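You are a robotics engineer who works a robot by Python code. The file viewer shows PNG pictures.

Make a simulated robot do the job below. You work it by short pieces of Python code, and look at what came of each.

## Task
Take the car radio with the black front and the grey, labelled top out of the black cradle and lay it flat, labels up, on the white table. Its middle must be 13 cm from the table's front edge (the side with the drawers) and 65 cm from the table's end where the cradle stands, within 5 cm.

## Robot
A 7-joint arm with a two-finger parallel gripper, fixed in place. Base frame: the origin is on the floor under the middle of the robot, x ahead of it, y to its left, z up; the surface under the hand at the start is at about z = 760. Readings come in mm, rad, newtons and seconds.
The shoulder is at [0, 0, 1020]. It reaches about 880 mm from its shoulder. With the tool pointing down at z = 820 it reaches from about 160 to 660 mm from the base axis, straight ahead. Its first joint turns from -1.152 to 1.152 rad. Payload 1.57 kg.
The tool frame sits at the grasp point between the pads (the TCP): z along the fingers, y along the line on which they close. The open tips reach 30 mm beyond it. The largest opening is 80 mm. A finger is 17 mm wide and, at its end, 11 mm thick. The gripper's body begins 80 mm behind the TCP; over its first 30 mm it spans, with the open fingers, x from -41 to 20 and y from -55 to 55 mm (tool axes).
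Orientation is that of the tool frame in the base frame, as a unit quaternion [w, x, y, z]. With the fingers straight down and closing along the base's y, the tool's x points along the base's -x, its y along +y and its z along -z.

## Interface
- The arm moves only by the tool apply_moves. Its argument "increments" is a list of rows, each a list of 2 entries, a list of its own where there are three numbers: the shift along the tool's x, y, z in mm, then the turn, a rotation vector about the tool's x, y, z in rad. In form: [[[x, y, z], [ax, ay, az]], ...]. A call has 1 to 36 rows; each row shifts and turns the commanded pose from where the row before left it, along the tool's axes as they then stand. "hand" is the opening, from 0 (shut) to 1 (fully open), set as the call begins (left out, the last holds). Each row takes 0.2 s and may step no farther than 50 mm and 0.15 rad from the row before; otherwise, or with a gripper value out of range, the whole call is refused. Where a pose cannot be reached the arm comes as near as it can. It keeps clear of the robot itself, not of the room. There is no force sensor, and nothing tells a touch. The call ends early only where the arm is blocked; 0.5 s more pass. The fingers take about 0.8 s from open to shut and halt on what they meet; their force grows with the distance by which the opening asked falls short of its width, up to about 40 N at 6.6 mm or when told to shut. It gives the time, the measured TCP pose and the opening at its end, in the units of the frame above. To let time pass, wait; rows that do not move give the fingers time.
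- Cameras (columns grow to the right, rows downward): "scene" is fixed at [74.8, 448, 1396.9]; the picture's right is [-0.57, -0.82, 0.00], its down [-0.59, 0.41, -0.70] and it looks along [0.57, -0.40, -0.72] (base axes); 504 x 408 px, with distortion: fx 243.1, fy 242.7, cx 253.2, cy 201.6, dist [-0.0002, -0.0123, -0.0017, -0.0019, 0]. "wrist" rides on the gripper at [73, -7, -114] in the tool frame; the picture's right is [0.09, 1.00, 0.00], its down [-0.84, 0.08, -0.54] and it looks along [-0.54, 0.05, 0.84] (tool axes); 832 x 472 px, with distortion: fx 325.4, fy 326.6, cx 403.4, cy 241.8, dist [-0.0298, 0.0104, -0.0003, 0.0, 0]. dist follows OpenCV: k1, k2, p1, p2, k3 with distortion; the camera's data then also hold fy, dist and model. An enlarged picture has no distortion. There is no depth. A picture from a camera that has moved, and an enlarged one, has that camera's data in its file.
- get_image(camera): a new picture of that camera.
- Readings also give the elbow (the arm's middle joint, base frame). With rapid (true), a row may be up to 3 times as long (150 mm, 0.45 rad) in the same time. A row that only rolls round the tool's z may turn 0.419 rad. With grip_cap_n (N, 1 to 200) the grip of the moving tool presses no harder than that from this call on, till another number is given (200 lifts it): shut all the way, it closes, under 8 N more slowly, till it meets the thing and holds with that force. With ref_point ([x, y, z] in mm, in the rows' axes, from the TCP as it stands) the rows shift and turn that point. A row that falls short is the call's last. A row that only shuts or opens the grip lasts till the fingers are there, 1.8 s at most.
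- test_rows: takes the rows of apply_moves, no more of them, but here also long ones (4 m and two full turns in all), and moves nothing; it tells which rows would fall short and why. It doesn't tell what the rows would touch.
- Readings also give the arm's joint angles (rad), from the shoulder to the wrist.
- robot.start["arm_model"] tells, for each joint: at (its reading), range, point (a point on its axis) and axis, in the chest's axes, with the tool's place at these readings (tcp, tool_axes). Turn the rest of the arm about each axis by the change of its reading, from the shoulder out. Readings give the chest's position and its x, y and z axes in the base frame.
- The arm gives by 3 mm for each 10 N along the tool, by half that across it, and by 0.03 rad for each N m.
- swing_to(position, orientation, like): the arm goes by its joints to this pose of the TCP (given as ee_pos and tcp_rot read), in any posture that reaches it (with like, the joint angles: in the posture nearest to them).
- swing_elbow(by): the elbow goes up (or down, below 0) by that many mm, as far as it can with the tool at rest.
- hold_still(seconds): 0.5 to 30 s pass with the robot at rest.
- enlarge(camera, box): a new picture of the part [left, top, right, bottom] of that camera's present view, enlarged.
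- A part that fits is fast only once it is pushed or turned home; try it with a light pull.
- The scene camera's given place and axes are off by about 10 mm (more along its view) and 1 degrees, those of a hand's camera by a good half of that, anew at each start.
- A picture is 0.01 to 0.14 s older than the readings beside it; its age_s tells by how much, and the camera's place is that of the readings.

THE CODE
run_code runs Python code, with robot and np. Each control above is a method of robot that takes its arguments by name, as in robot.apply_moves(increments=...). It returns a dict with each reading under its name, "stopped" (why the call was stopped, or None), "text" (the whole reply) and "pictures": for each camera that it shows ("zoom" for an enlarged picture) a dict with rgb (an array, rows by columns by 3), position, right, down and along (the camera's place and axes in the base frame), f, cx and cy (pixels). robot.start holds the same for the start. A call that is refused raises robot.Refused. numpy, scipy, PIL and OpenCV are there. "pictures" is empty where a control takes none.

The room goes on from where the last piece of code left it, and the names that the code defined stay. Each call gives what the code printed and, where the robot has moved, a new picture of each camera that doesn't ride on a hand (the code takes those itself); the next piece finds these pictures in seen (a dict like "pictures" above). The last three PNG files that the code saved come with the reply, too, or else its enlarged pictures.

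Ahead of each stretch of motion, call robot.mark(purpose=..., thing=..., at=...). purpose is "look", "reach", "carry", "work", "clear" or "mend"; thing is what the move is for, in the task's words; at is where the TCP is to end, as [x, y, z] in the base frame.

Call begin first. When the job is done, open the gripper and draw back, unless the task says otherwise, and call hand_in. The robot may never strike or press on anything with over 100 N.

Request:
begin()

```text
The code runs in /workdir/runs/start0.
time_s: 0.0
ee_pos: [312.2, 178.2, 1102.8]
tcp_rot: [0.0, 0.0, 1.0, 0.0]
width: 80.1
joint angles: [-0.52, 0.028, 0.188, 1.644, 0.0, 1.281, 0.52]
elbow: [60.4, 35.3, 1380.1]
chest position: [-0.4, -0.1, 1019.7]
chest axes: [[1.0, 0.0, 0.0], [0.0, 1.0, 0.0], [0.0, 0.0, 1.0]]
at 0 s; pictures: scene
```

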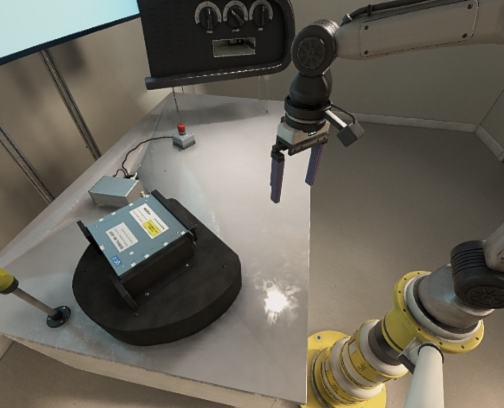

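```python
import json
from PIL import Image
print({k:(v if k!='pictures' else list(v)) for k,v in robot.start.items()})
w=robot.get_image(camera='wrist'); print(w['text'])
pw=w['pictures']['wrist']; print({k:v for k,v in pw.items() if k!='rgb'})
Image.fromarray(pw['rgb']).save('w0.png')
s=robot.get_image(camera='scene'); ps=s['pictures']['scene']; print({k:v for k,v in ps.items() if k!='rgb'})
Image.fromarray(ps['rgb']).resize((1512,1224),Image.LANCZOS).save('s0.png')
z=robot.enlarge(camera='scene',box=[60,170,250,350]); pz=z['pictures']['zoom']; print({k:v for k,v in pz.items() if k!='rgb'}, pz['rgb'].shape)
Image.fromarray(pz['rgb']).save('z0.png')
```

```text
{'stopped': None, 'text': 'time_s: 0.0\nee_pos: [312.2, 178.2, 1102.8]\ntcp_rot: [0.0, 0.0, 1.0, 0.0]\nwidth: 80.1\njoint angles: [-0.52, 0.028, 0.188, 1.644, 0.0, 1.281, 0.52]\nelbow: [60.4, 35.3, 1380.1]\nchest position: [-0.4, -0.1, 1019.7]\nchest axes: [[1.0, 0.0, 0.0], [0.0, 1.0, 0.0], [0.0, 0.0, 1.0]]', 'time_s': 0.0, 'ee_pos': [312.2, 178.2, 1102.8], 'tcp_rot': [0.0, 0.0, 1.0, 0.0], 'width': 80.1, 'joint angles': [-0.52, 0.028, 0.188, 1.644, 0.0, 1.281, 0.52], 'elbow': [60.4, 35.3, 1380.1], 'chest position': [-0.4, -0.1, 1019.7], 'chest axes': [[1.0, 0.0, 0.0], [0.0, 1.0, 0.0], [0.0, 0.0, 1.0]], 'pictures': ['scene', 'wrist'], 'arm_model': {'at': [-0.51976, 0.02775, 0.18884, 1.64445, 0.0, 1.28055, 0.51976], 'range': [[-1.11701, 1.11701], [-1.46608, 2.05949], [-0.45379, 1.65806], [0.03491, 2.56563], [-2.86234, 2.86234], [-2.00713, 2.00713], [-3.00197, 3.00197]], 'point': [[0.0, 0.0, -118.0], [0.0, 0.0, 0.0], [4.5, 2.5, 184.7], [63.2, 36.2, 359.1], [147.6, 84.5, 359.9], [311.8, 178.4, 303.4], [311.8, 178.4, 237.4]], 'axis': [[0.0, 0.0, -1.0], [-0.4967, 0.8679, 0.0], [-0.4967, 0.8679, 0.0], [-0.4967, 0.8679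, 0.0], [0.8316, 0.4759, -0.2862], [-0.4967, 0.8679, 0.0], [0.0, 0.0, -1.0]], 'slides': [False, False, False, False, False, False, False], 'tcp': [311.8, 178.4, 82.4], 'tool_axes': [[-1.0, -0.0001, 0.0], [-0.0001, 1.0, 0.0], [0.0, 0.0, -1.0]]}}
taken
{'position': array([ 238.6,  171.8, 1215.4]), 'right': array([-9.250e-02,  9.957e-01, -5.000e-04]), 'down': array([0.837 , 0.078 , 0.5416]), 'along': array([ 0.5393,  0.0496, -0.8407]), 'f': 325.4, 'cx': 403.4, 'cy': 241.8, 'fy': 326.6, 'dist': array([-0.0298,  0.0104, -0.0003,  0.    ,  0.    ]), 'model': 'radial', 'age_s': 0.048}
{'position': array([  74.8,  448. , 1396.9]), 'right': array([-0.5708, -0.8211,  0.    ]), 'down': array([-0.5897,  0.4099, -0.6959]), 'along': array([ 0.5714, -0.3972, -0.7181]), 'f': 243.1, 'cx': 253.2, 'cy': 201.6, 'fy': 242.7, 'dist': array([-0.0002, -0.0123, -0.0017, -0.0019,  0.    ]), 'model': 'radial', 'age_s': 0.044}
{'position': array([  74.8,  448. , 1396.9]), 'right': array([-0.5708, -0.8211,  0.    ]), 'down': array([-0.5897,  0.4099, -0.6959]), 'along': array([ 0.5714, -0.3972, -0.7181]), 'f': 543.8, 'cx': 473.4, 'cy': 70.7, 'age_s': 0.044} (408, 504, 3)
at 0 s; pictures: w0.png, s0.png, z0.png
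```

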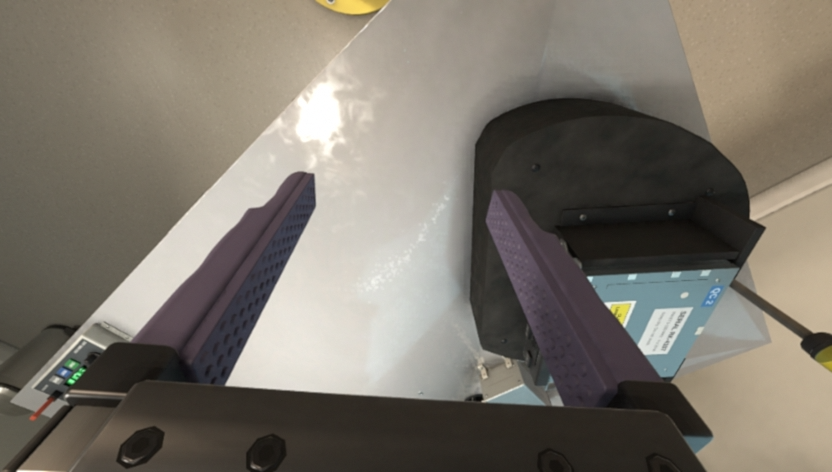

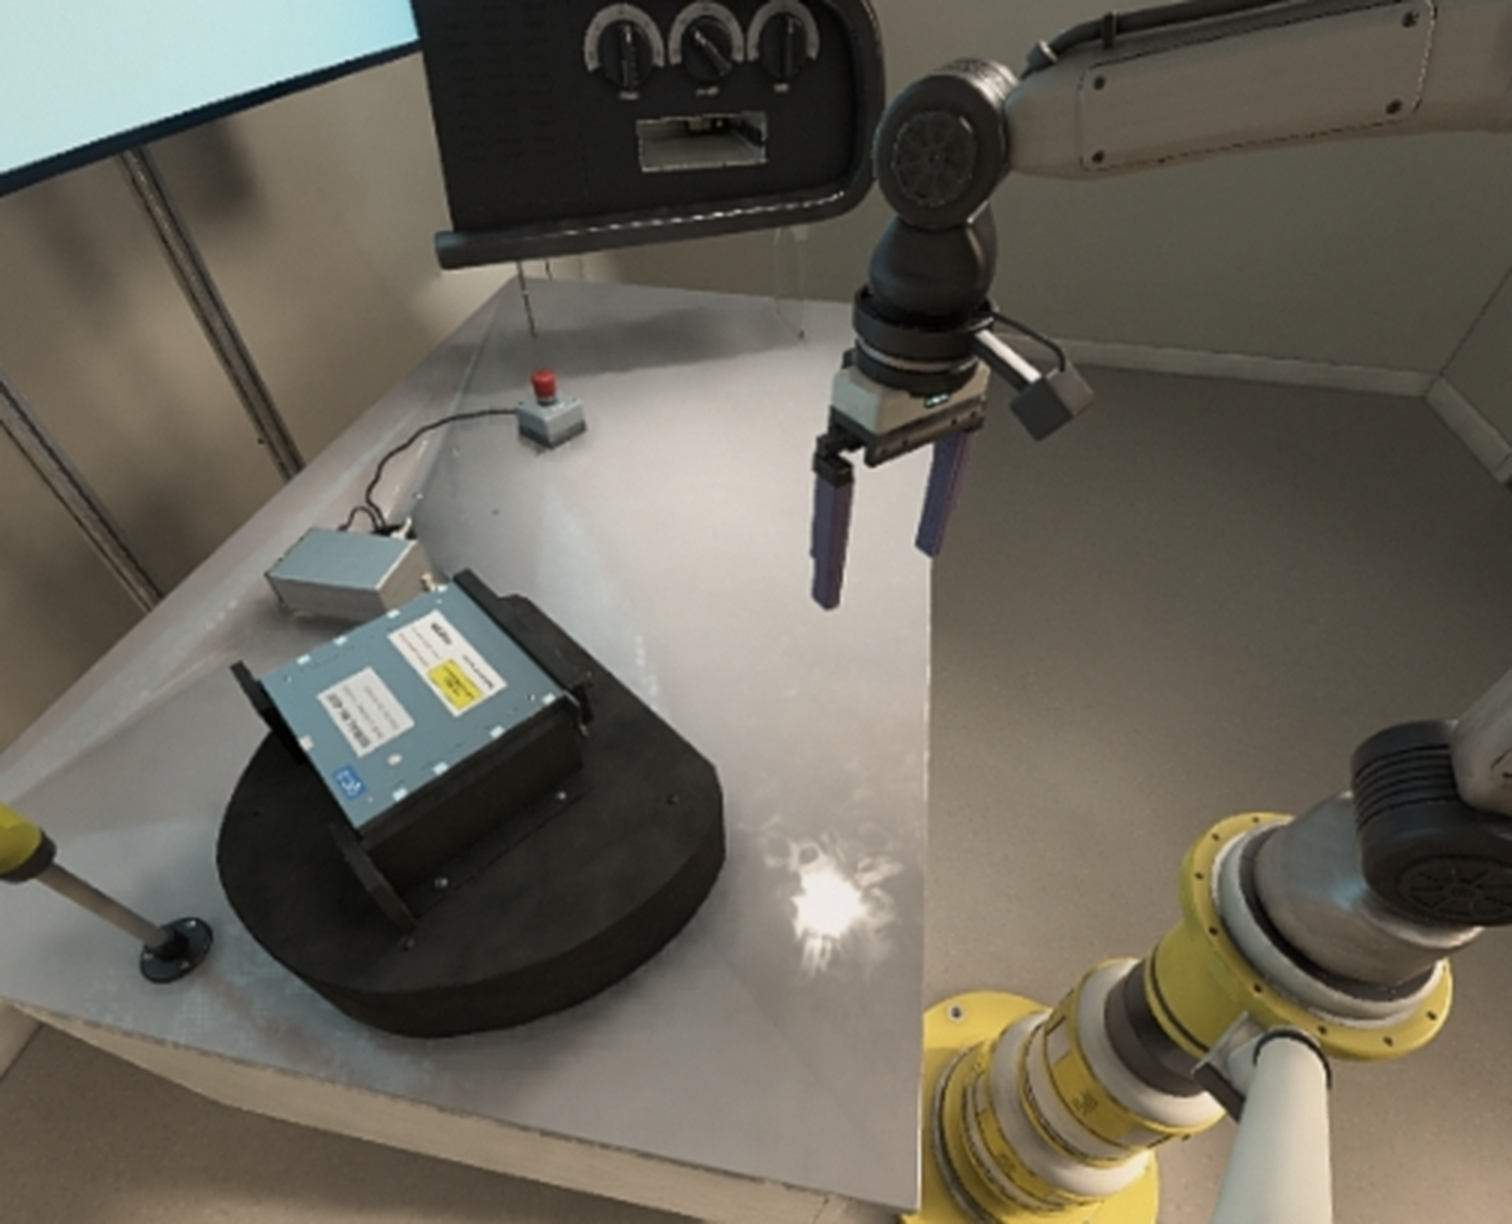

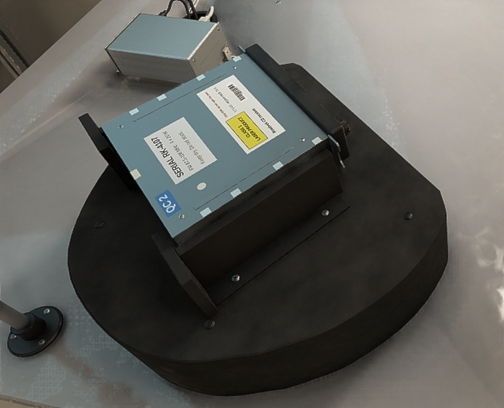

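```python
def zoom(cam,box,name,gamma=1.0,scale=2):
    z=robot.enlarge(camera=cam,box=box); p=z['pictures']['zoom']
    im=(255*(p['rgb']/255.)**gamma).astype(np.uint8)
    im=Image.fromarray(im); im=im.resize((im.width*scale,im.height*scale),Image.LANCZOS); im.save(name)
    print(name,p['rgb'].shape,{k:v for k,v in p.items() if k in('f','cx','cy')})
    return p
zA=zoom('scene',[70,180,210,320],'zA.png',0.55,3)
zB=zoom('scene',[135,180,220,260],'zB.png',0.55,3)
zC=zoom('wrist',[460,170,790,420],'zC.png',0.55,2)
```

```text
zA.png (408, 504, 3) {'f': 702.1, 'cx': 580.1, 'cy': 62.3}
zB.png (408, 504, 3) {'f': 1237.0, 'cx': 636.4, 'cy': 109.9}
zC.png (474, 832, 3) {'f': 606.0, 'cx': 16.5, 'cy': 135.7}
at 0 s; pictures: zA.png, zB.png, zC.png
```

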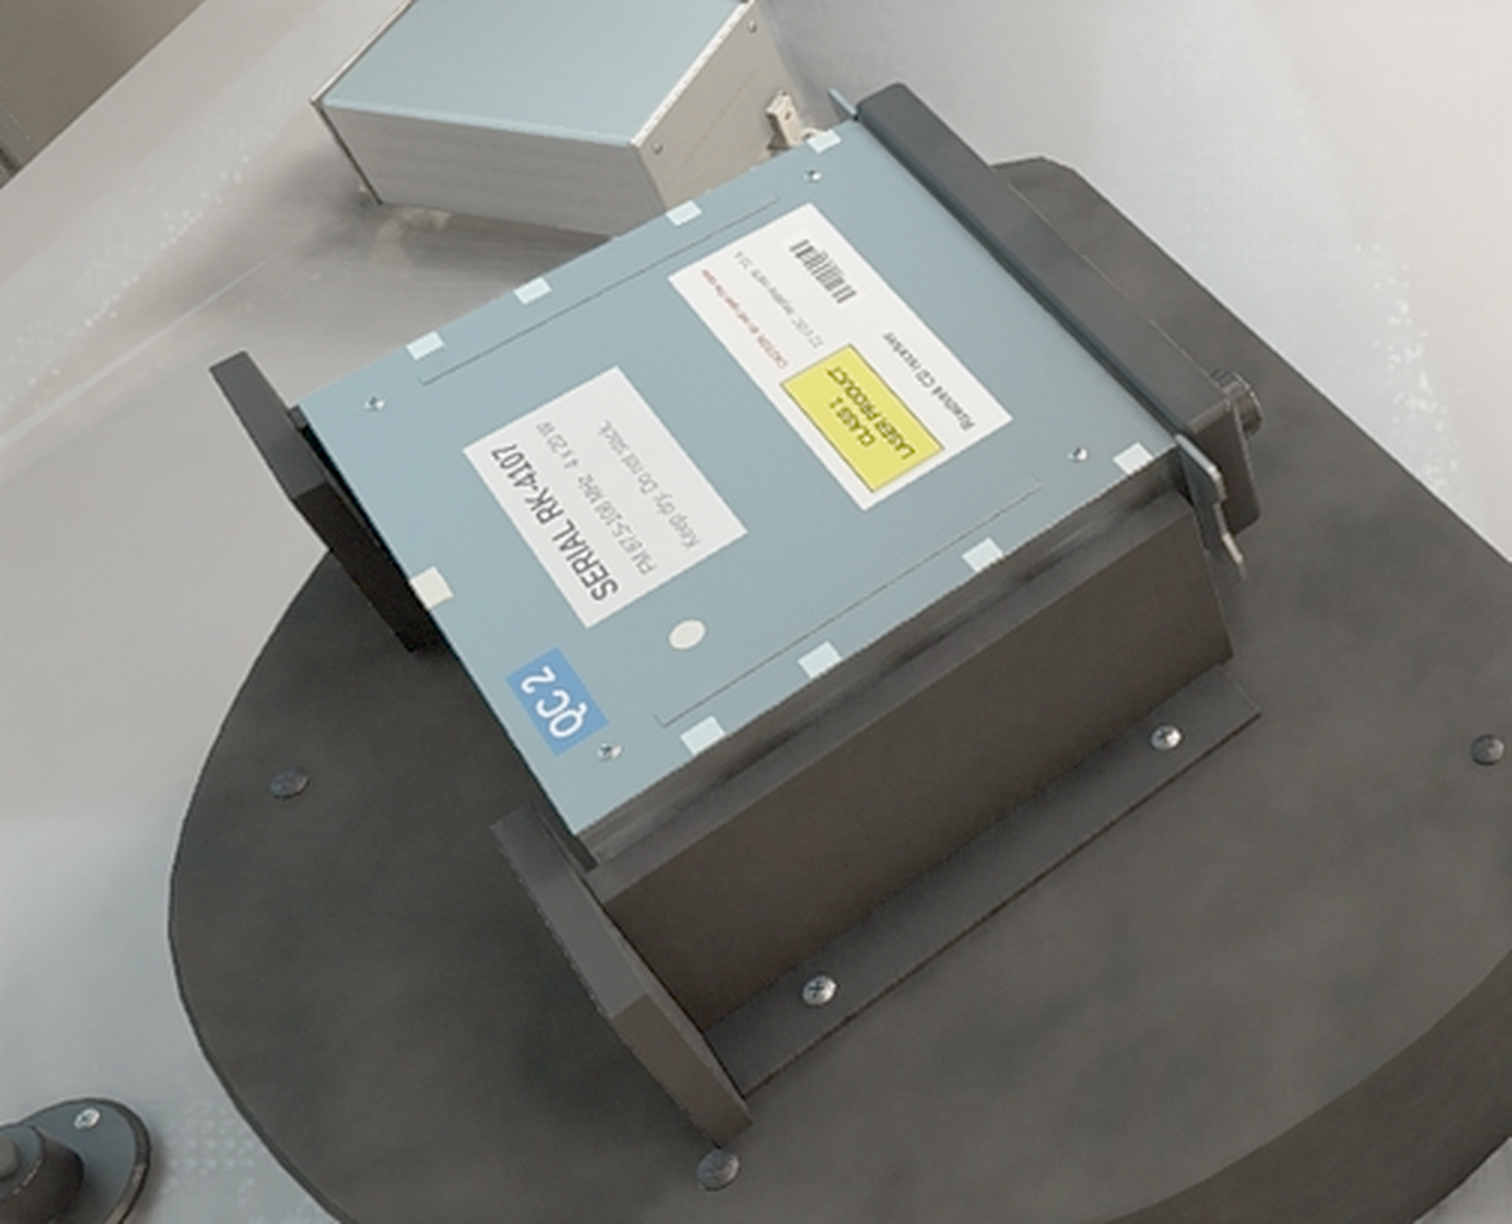

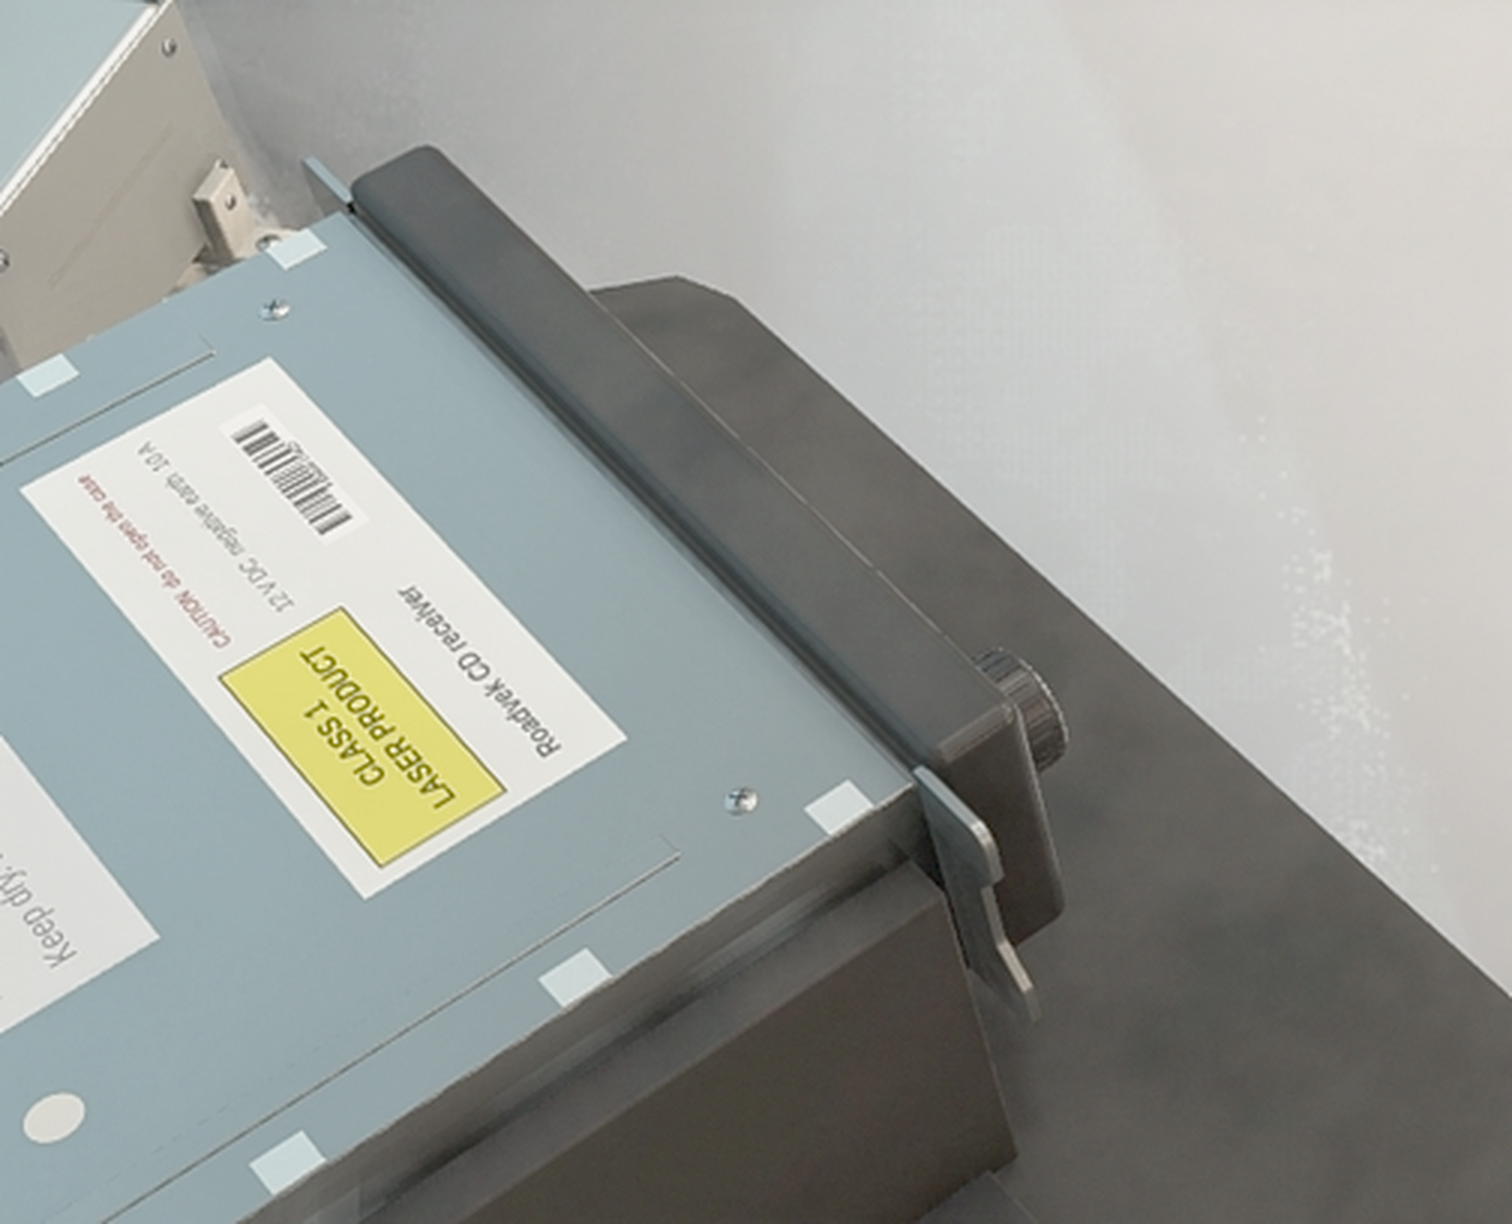

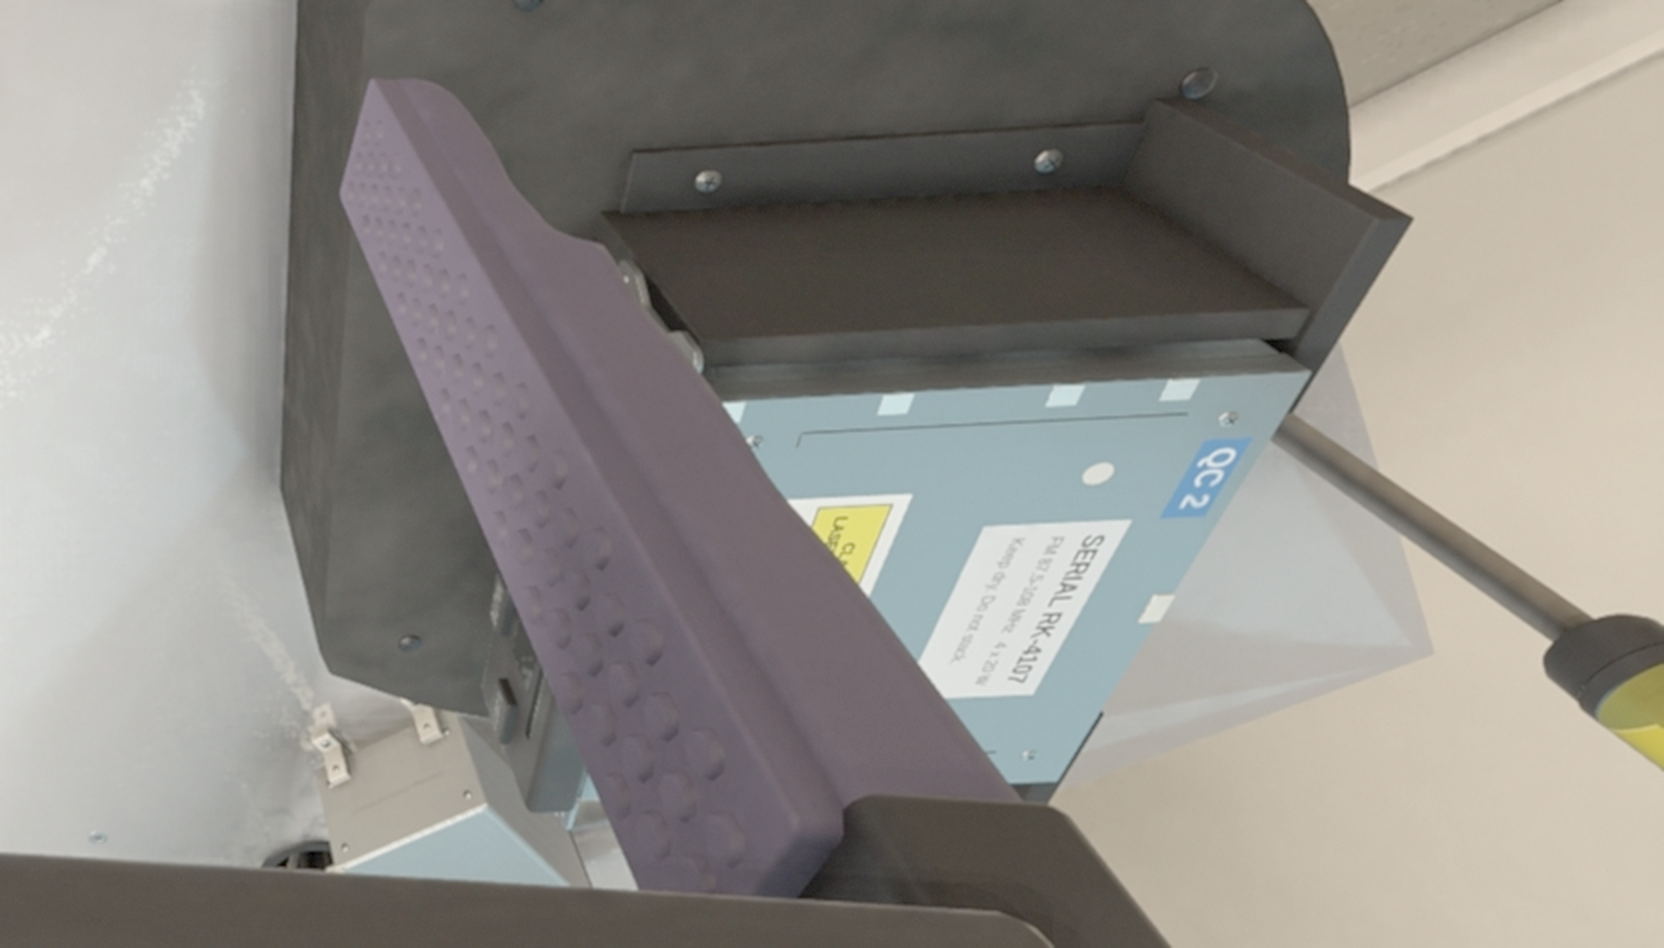

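```python
import cv2
np.set_printoptions(precision=1,suppress=True)
def ray(p,u,v,scale=1):
    u=(u+0.5)/scale-0.5; v=(v+0.5)/scale-0.5
    if 'dist' in p:
        K=np.array([[p['f'],0,p['cx']],[0,p['fy'],p['cy']],[0,0,1]])
        x,y=cv2.undistortPoints(np.array([[[u,v]]],float),K,np.array(p['dist']))[0,0]
    else: x=(u-p['cx'])/p['f']; y=(v-p['cy'])/p['f']
    d=x*p['right']+y*p['down']+p['along']; return np.array(p['position']),d/np.linalg.norm(d)
def tri(*rs):
    A=np.zeros((3,3));b=np.zeros(3)
    for o,d in rs:
        M=np.eye(3)-np.outer(d,d);A+=M;b+=M@o
    X=np.linalg.solve(A,b)
    return X,[float(np.round(np.linalg.norm(np.cross(X-o,d)),1)) for o,d in rs]
def onz(r,z):
    o,d=r; return o+d*(z-o[2])/d[2]
def proj(p,X,scale=1):
    X=np.array(X,float)-p['position']; c=np.array([X@p['right'],X@p['down'],X@p['along']])
    if 'dist' in p:
        K=np.array([[p['f'],0,p['cx']],[0,p['fy'],p['cy']],[0,0,1]])
        uv=cv2.projectPoints(c.reshape(1,3),np.zeros(3),np.zeros(3),K,np.array(p['dist']))[0][0,0]
    else: uv=np.array([p['cx']+p['f']*c[0]/c[2],p['cy']+p['f']*c[1]/c[2]])
    return (uv+0.5)*scale-0.5
M={'scr_nr':((609,750),(1228,418)),'scr_fr':((374,403),(1029,756)),'scr_nf':((1079,454),(755,441)),'circ':((686,634),(1098,473)),
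'c_nr':((577,833),(1311,372)),'ser1':((588,627),(1131,519)),'ser2':((464,447),(1033,694)),'ser3':((747,532),(984,526)),
'fl1':((819,990),(1048,160)),'fl2':((1166,738),(708,181)),'bs1':((717,1169),(1199,83)),'wl':((864,510),(912,494)),'yl':((875,491),(893,504)),
'flc':((1260,715),(634,151)),'post':((610,1017),(1411,218)),'wallb':((1232,657),(603,212))}
P={}
for k,(a,b) in M.items():
    X,e=tri(ray(zA,*a,3),ray(zC,*b,2));P[k]=X;print(k,X,e)
zD=zoom('scene',[0,270,330,408],'zD.png',0.7,3)
zE=zoom('scene',[130,0,330,170],'zE.png',0.7,3)
zF=zoom('wrist',[0,250,200,440],'zF.png',0.7,2)
```

```text
scr_nr [425.2 522.8 954.8] [1.8, 1.8]
scr_fr [571.8 548.  953.3] [0.9, 0.9]
scr_nf [449.  399.6 949.3] [1.1, 1.1]
circ [448.4 499.6 953.5] [1.3, 1.3]
c_nr [407.3 534.  955.6] [1.8, 1.8]
ser1 [463.9 518.6 954.1] [1.0, 1.0]
ser2 [540.6 531.3 954.1] [0.1, 0.1]
ser3 [471.8 478.6 952.3] [0.7, 0.7]
fl1 [389.5 510.4 872.9] [2.9, 2.9]
fl2 [409.  408.9 867.7] [2.5, 2.5]
bs1 [361.  544.5 870.9] [3.3, 3.3]
wl [462.3 452.  951.3] [0.8, 0.8]
yl [466.1 447.7 951.9] [0.7, 0.7]
flc [402.9 383.7 863.4] [2.9, 2.9]
post [365.  540.5 946.3] [2.7, 2.7]
wallb [426.2 382.  862.1] [2.3, 2.3]
zD.png (408, 504, 3) {'f': 356.9, 'cx': 389.0, 'cy': 83.2}
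zE.png (408, 504, 3) {'f': 579.2, 'cx': 306.6, 'cy': 483.2}
zF.png (474, 832, 3) {'f': 795.7, 'cx': 1070.6, 'cy': -20.3}
at 0 s; pictures: zD.png, zE.png, zF.png
```

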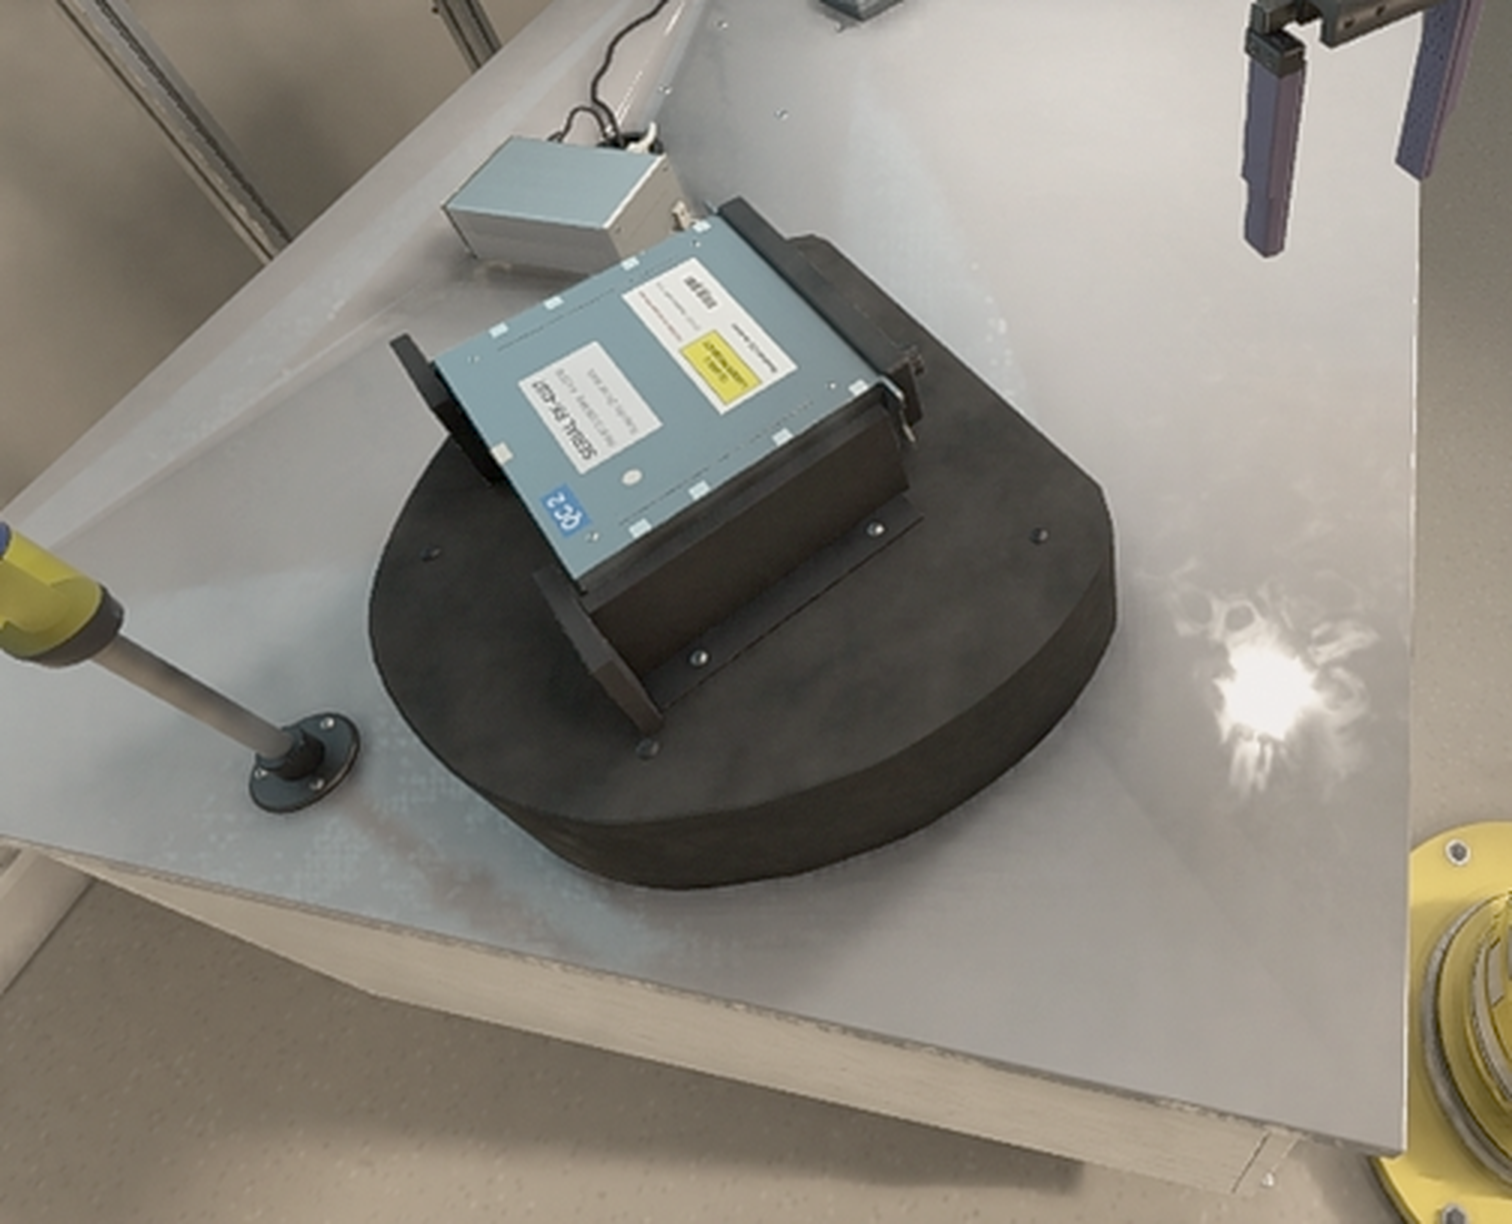

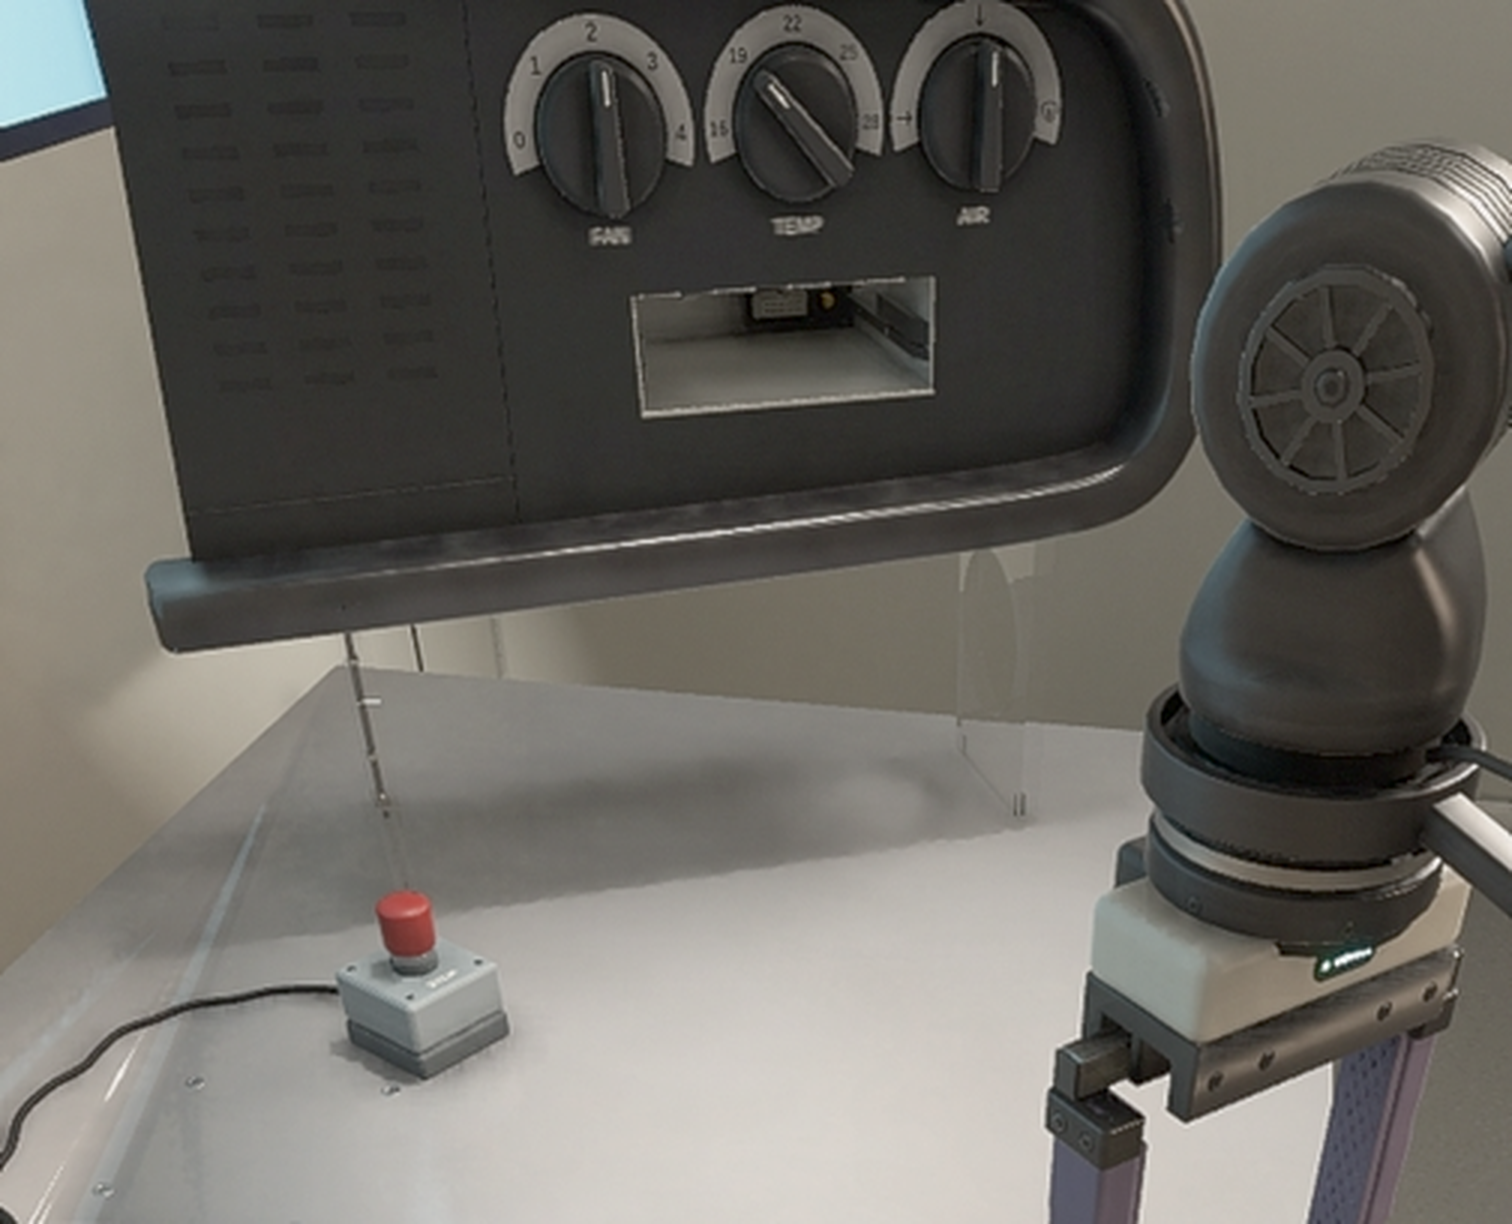

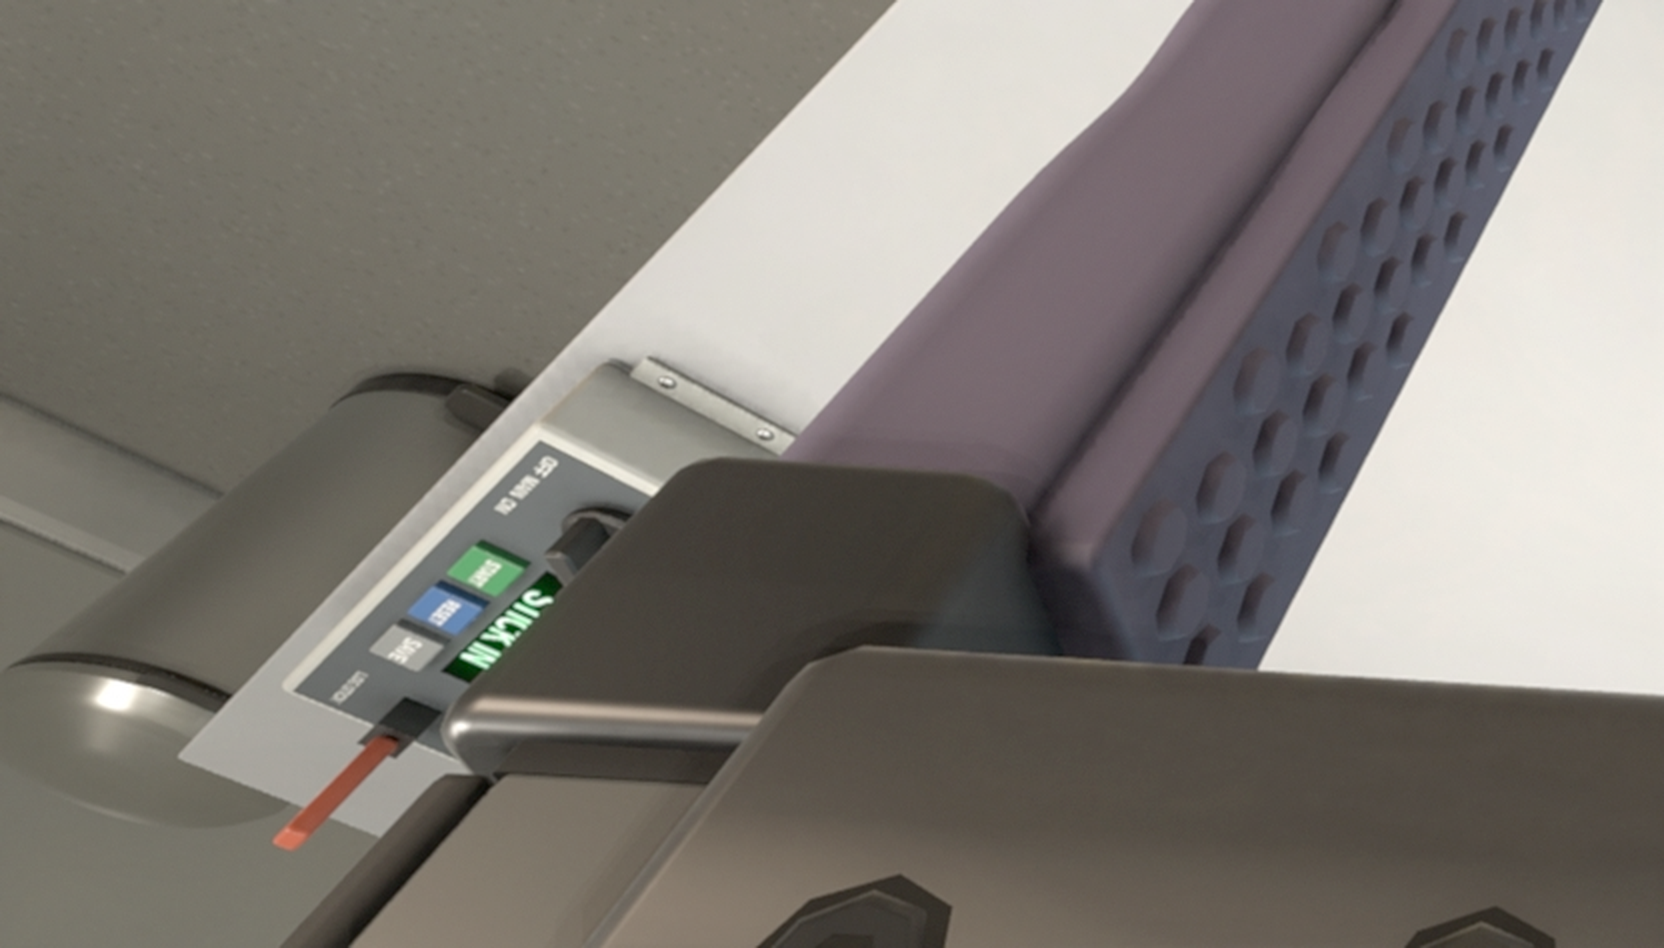

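```python
for n,r in {'corner':ray(zD,1403,1152,3),'end0':ray(zD,0,835,3),'end1':ray(zD,700,993,3),'front1':ray(zD,1419,200,3),'front2':ray(zD,1412,700,3),
 'wf1':ray(pw,388,2),'wf2':ray(zF,895,0,2),'wf3':ray(zF,180,757,2),'wend1':ray(pw,669,0),'wend2':ray(zC,1433,653,2),'wend3':ray(zC,1342,350,2),
 'farcorner':ray(zE,338,667,3),'ctl':ray(zF,640,365,2),'ctl2':ray(zF,766,434,2),'stop':ray(zE,425,1078,3),'legR':ray(zE,1020,815,3),'legL':ray(zE,385,815,3),'lamp':ray(zD,303,762,3),
 'base_bottom':ray(zD,690,888,3),'base_b2':ray(zD,1116,620,3),'basew':ray(zC,281,487,2),'basew2':ray(pw,475,145),'scr_s':ray(zD,783,114,3),'scr_w':ray(zC,97,837,2)}.items():
    print(n,onz(r,760))
print(tri(ray(zD,783,114,3),ray(zC,97,837,2)))
for n,uv in {'c_nr':(577,833),'c_fr':(301,405),'c_ff':(851,120),'c_nf':(1178,446),'bez1':(903,83),'bez2':(1228,400)}.items(): print(n,onz(ray(zA,*uv,3),953))
zG=zoom('wrist',[500,330,600,410],'zG.png',0.55,2)
zH=zoom('wrist',[530,200,630,290],'zH.png',0.5,2)
zI=zoom('scene',[65,205,145,315],'zI.png',0.45,3)
```

```text
corner [ 50.2 334.5 760. ]
end0 [580.8 867.  760. ]
end1 [293.4 578.5 760. ]
front1 [ 507.4 -118.1  760. ]
front2 [197.  188.1 760. ]
wf1 [209.8 151.2 760. ]
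wf2 [ 587.2 -229.5  760. ]
wf3 [1097.3 -739.9  760. ]
wend1 [176.6 470.6 760. ]
wend2 [ 710.8 1002.5  760. ]
wend3 [517.2 809.8 760. ]
farcorner [1695.6  -35.1  760. ]
ctl [ 783.  -392.4  760. ]
ctl2 [ 821.2 -356.7  760. ]
stop [1038.4  167.2  760. ]
legR [1111.5 -368.2  760. ]
legL [1398.1   44.1  760. ]
lamp [530.1 728.1 760. ]
base_bottom [342.1 568.  760. ]
base_b2 [337.8 304.5 760. ]
basew [647.7 334.9 760. ]
basew2 [361.3 283.8 760. ]
scr_s [936.9 291.9 760. ]
scr_w [954.5 278.7 760. ]
(array([975.3, 284. , 739.4]), [6.4, 6.4])
c_nr [411.5 534.9 953. ]
c_fr [581.1 564.1 953. ]
c_ff [605.5 407.6 953. ]
c_nf [434.9 377.6 953. ]
bez1 [612.6 389.  953. ]
bez2 [441.5 360.2 953. ]
zG.png (474, 832, 3) {'f': 1880.8, 'cx': -441.7, 'cy': -510.7}
zH.png (474, 832, 3) {'f': 1697.6, 'cx': -514.6, 'cy': 219.6}
zI.png (408, 504, 3) {'f': 892.0, 'cx': 797.1, 'cy': -12.8}
at 0 s; pictures: zG.png, zH.png, zI.png
```

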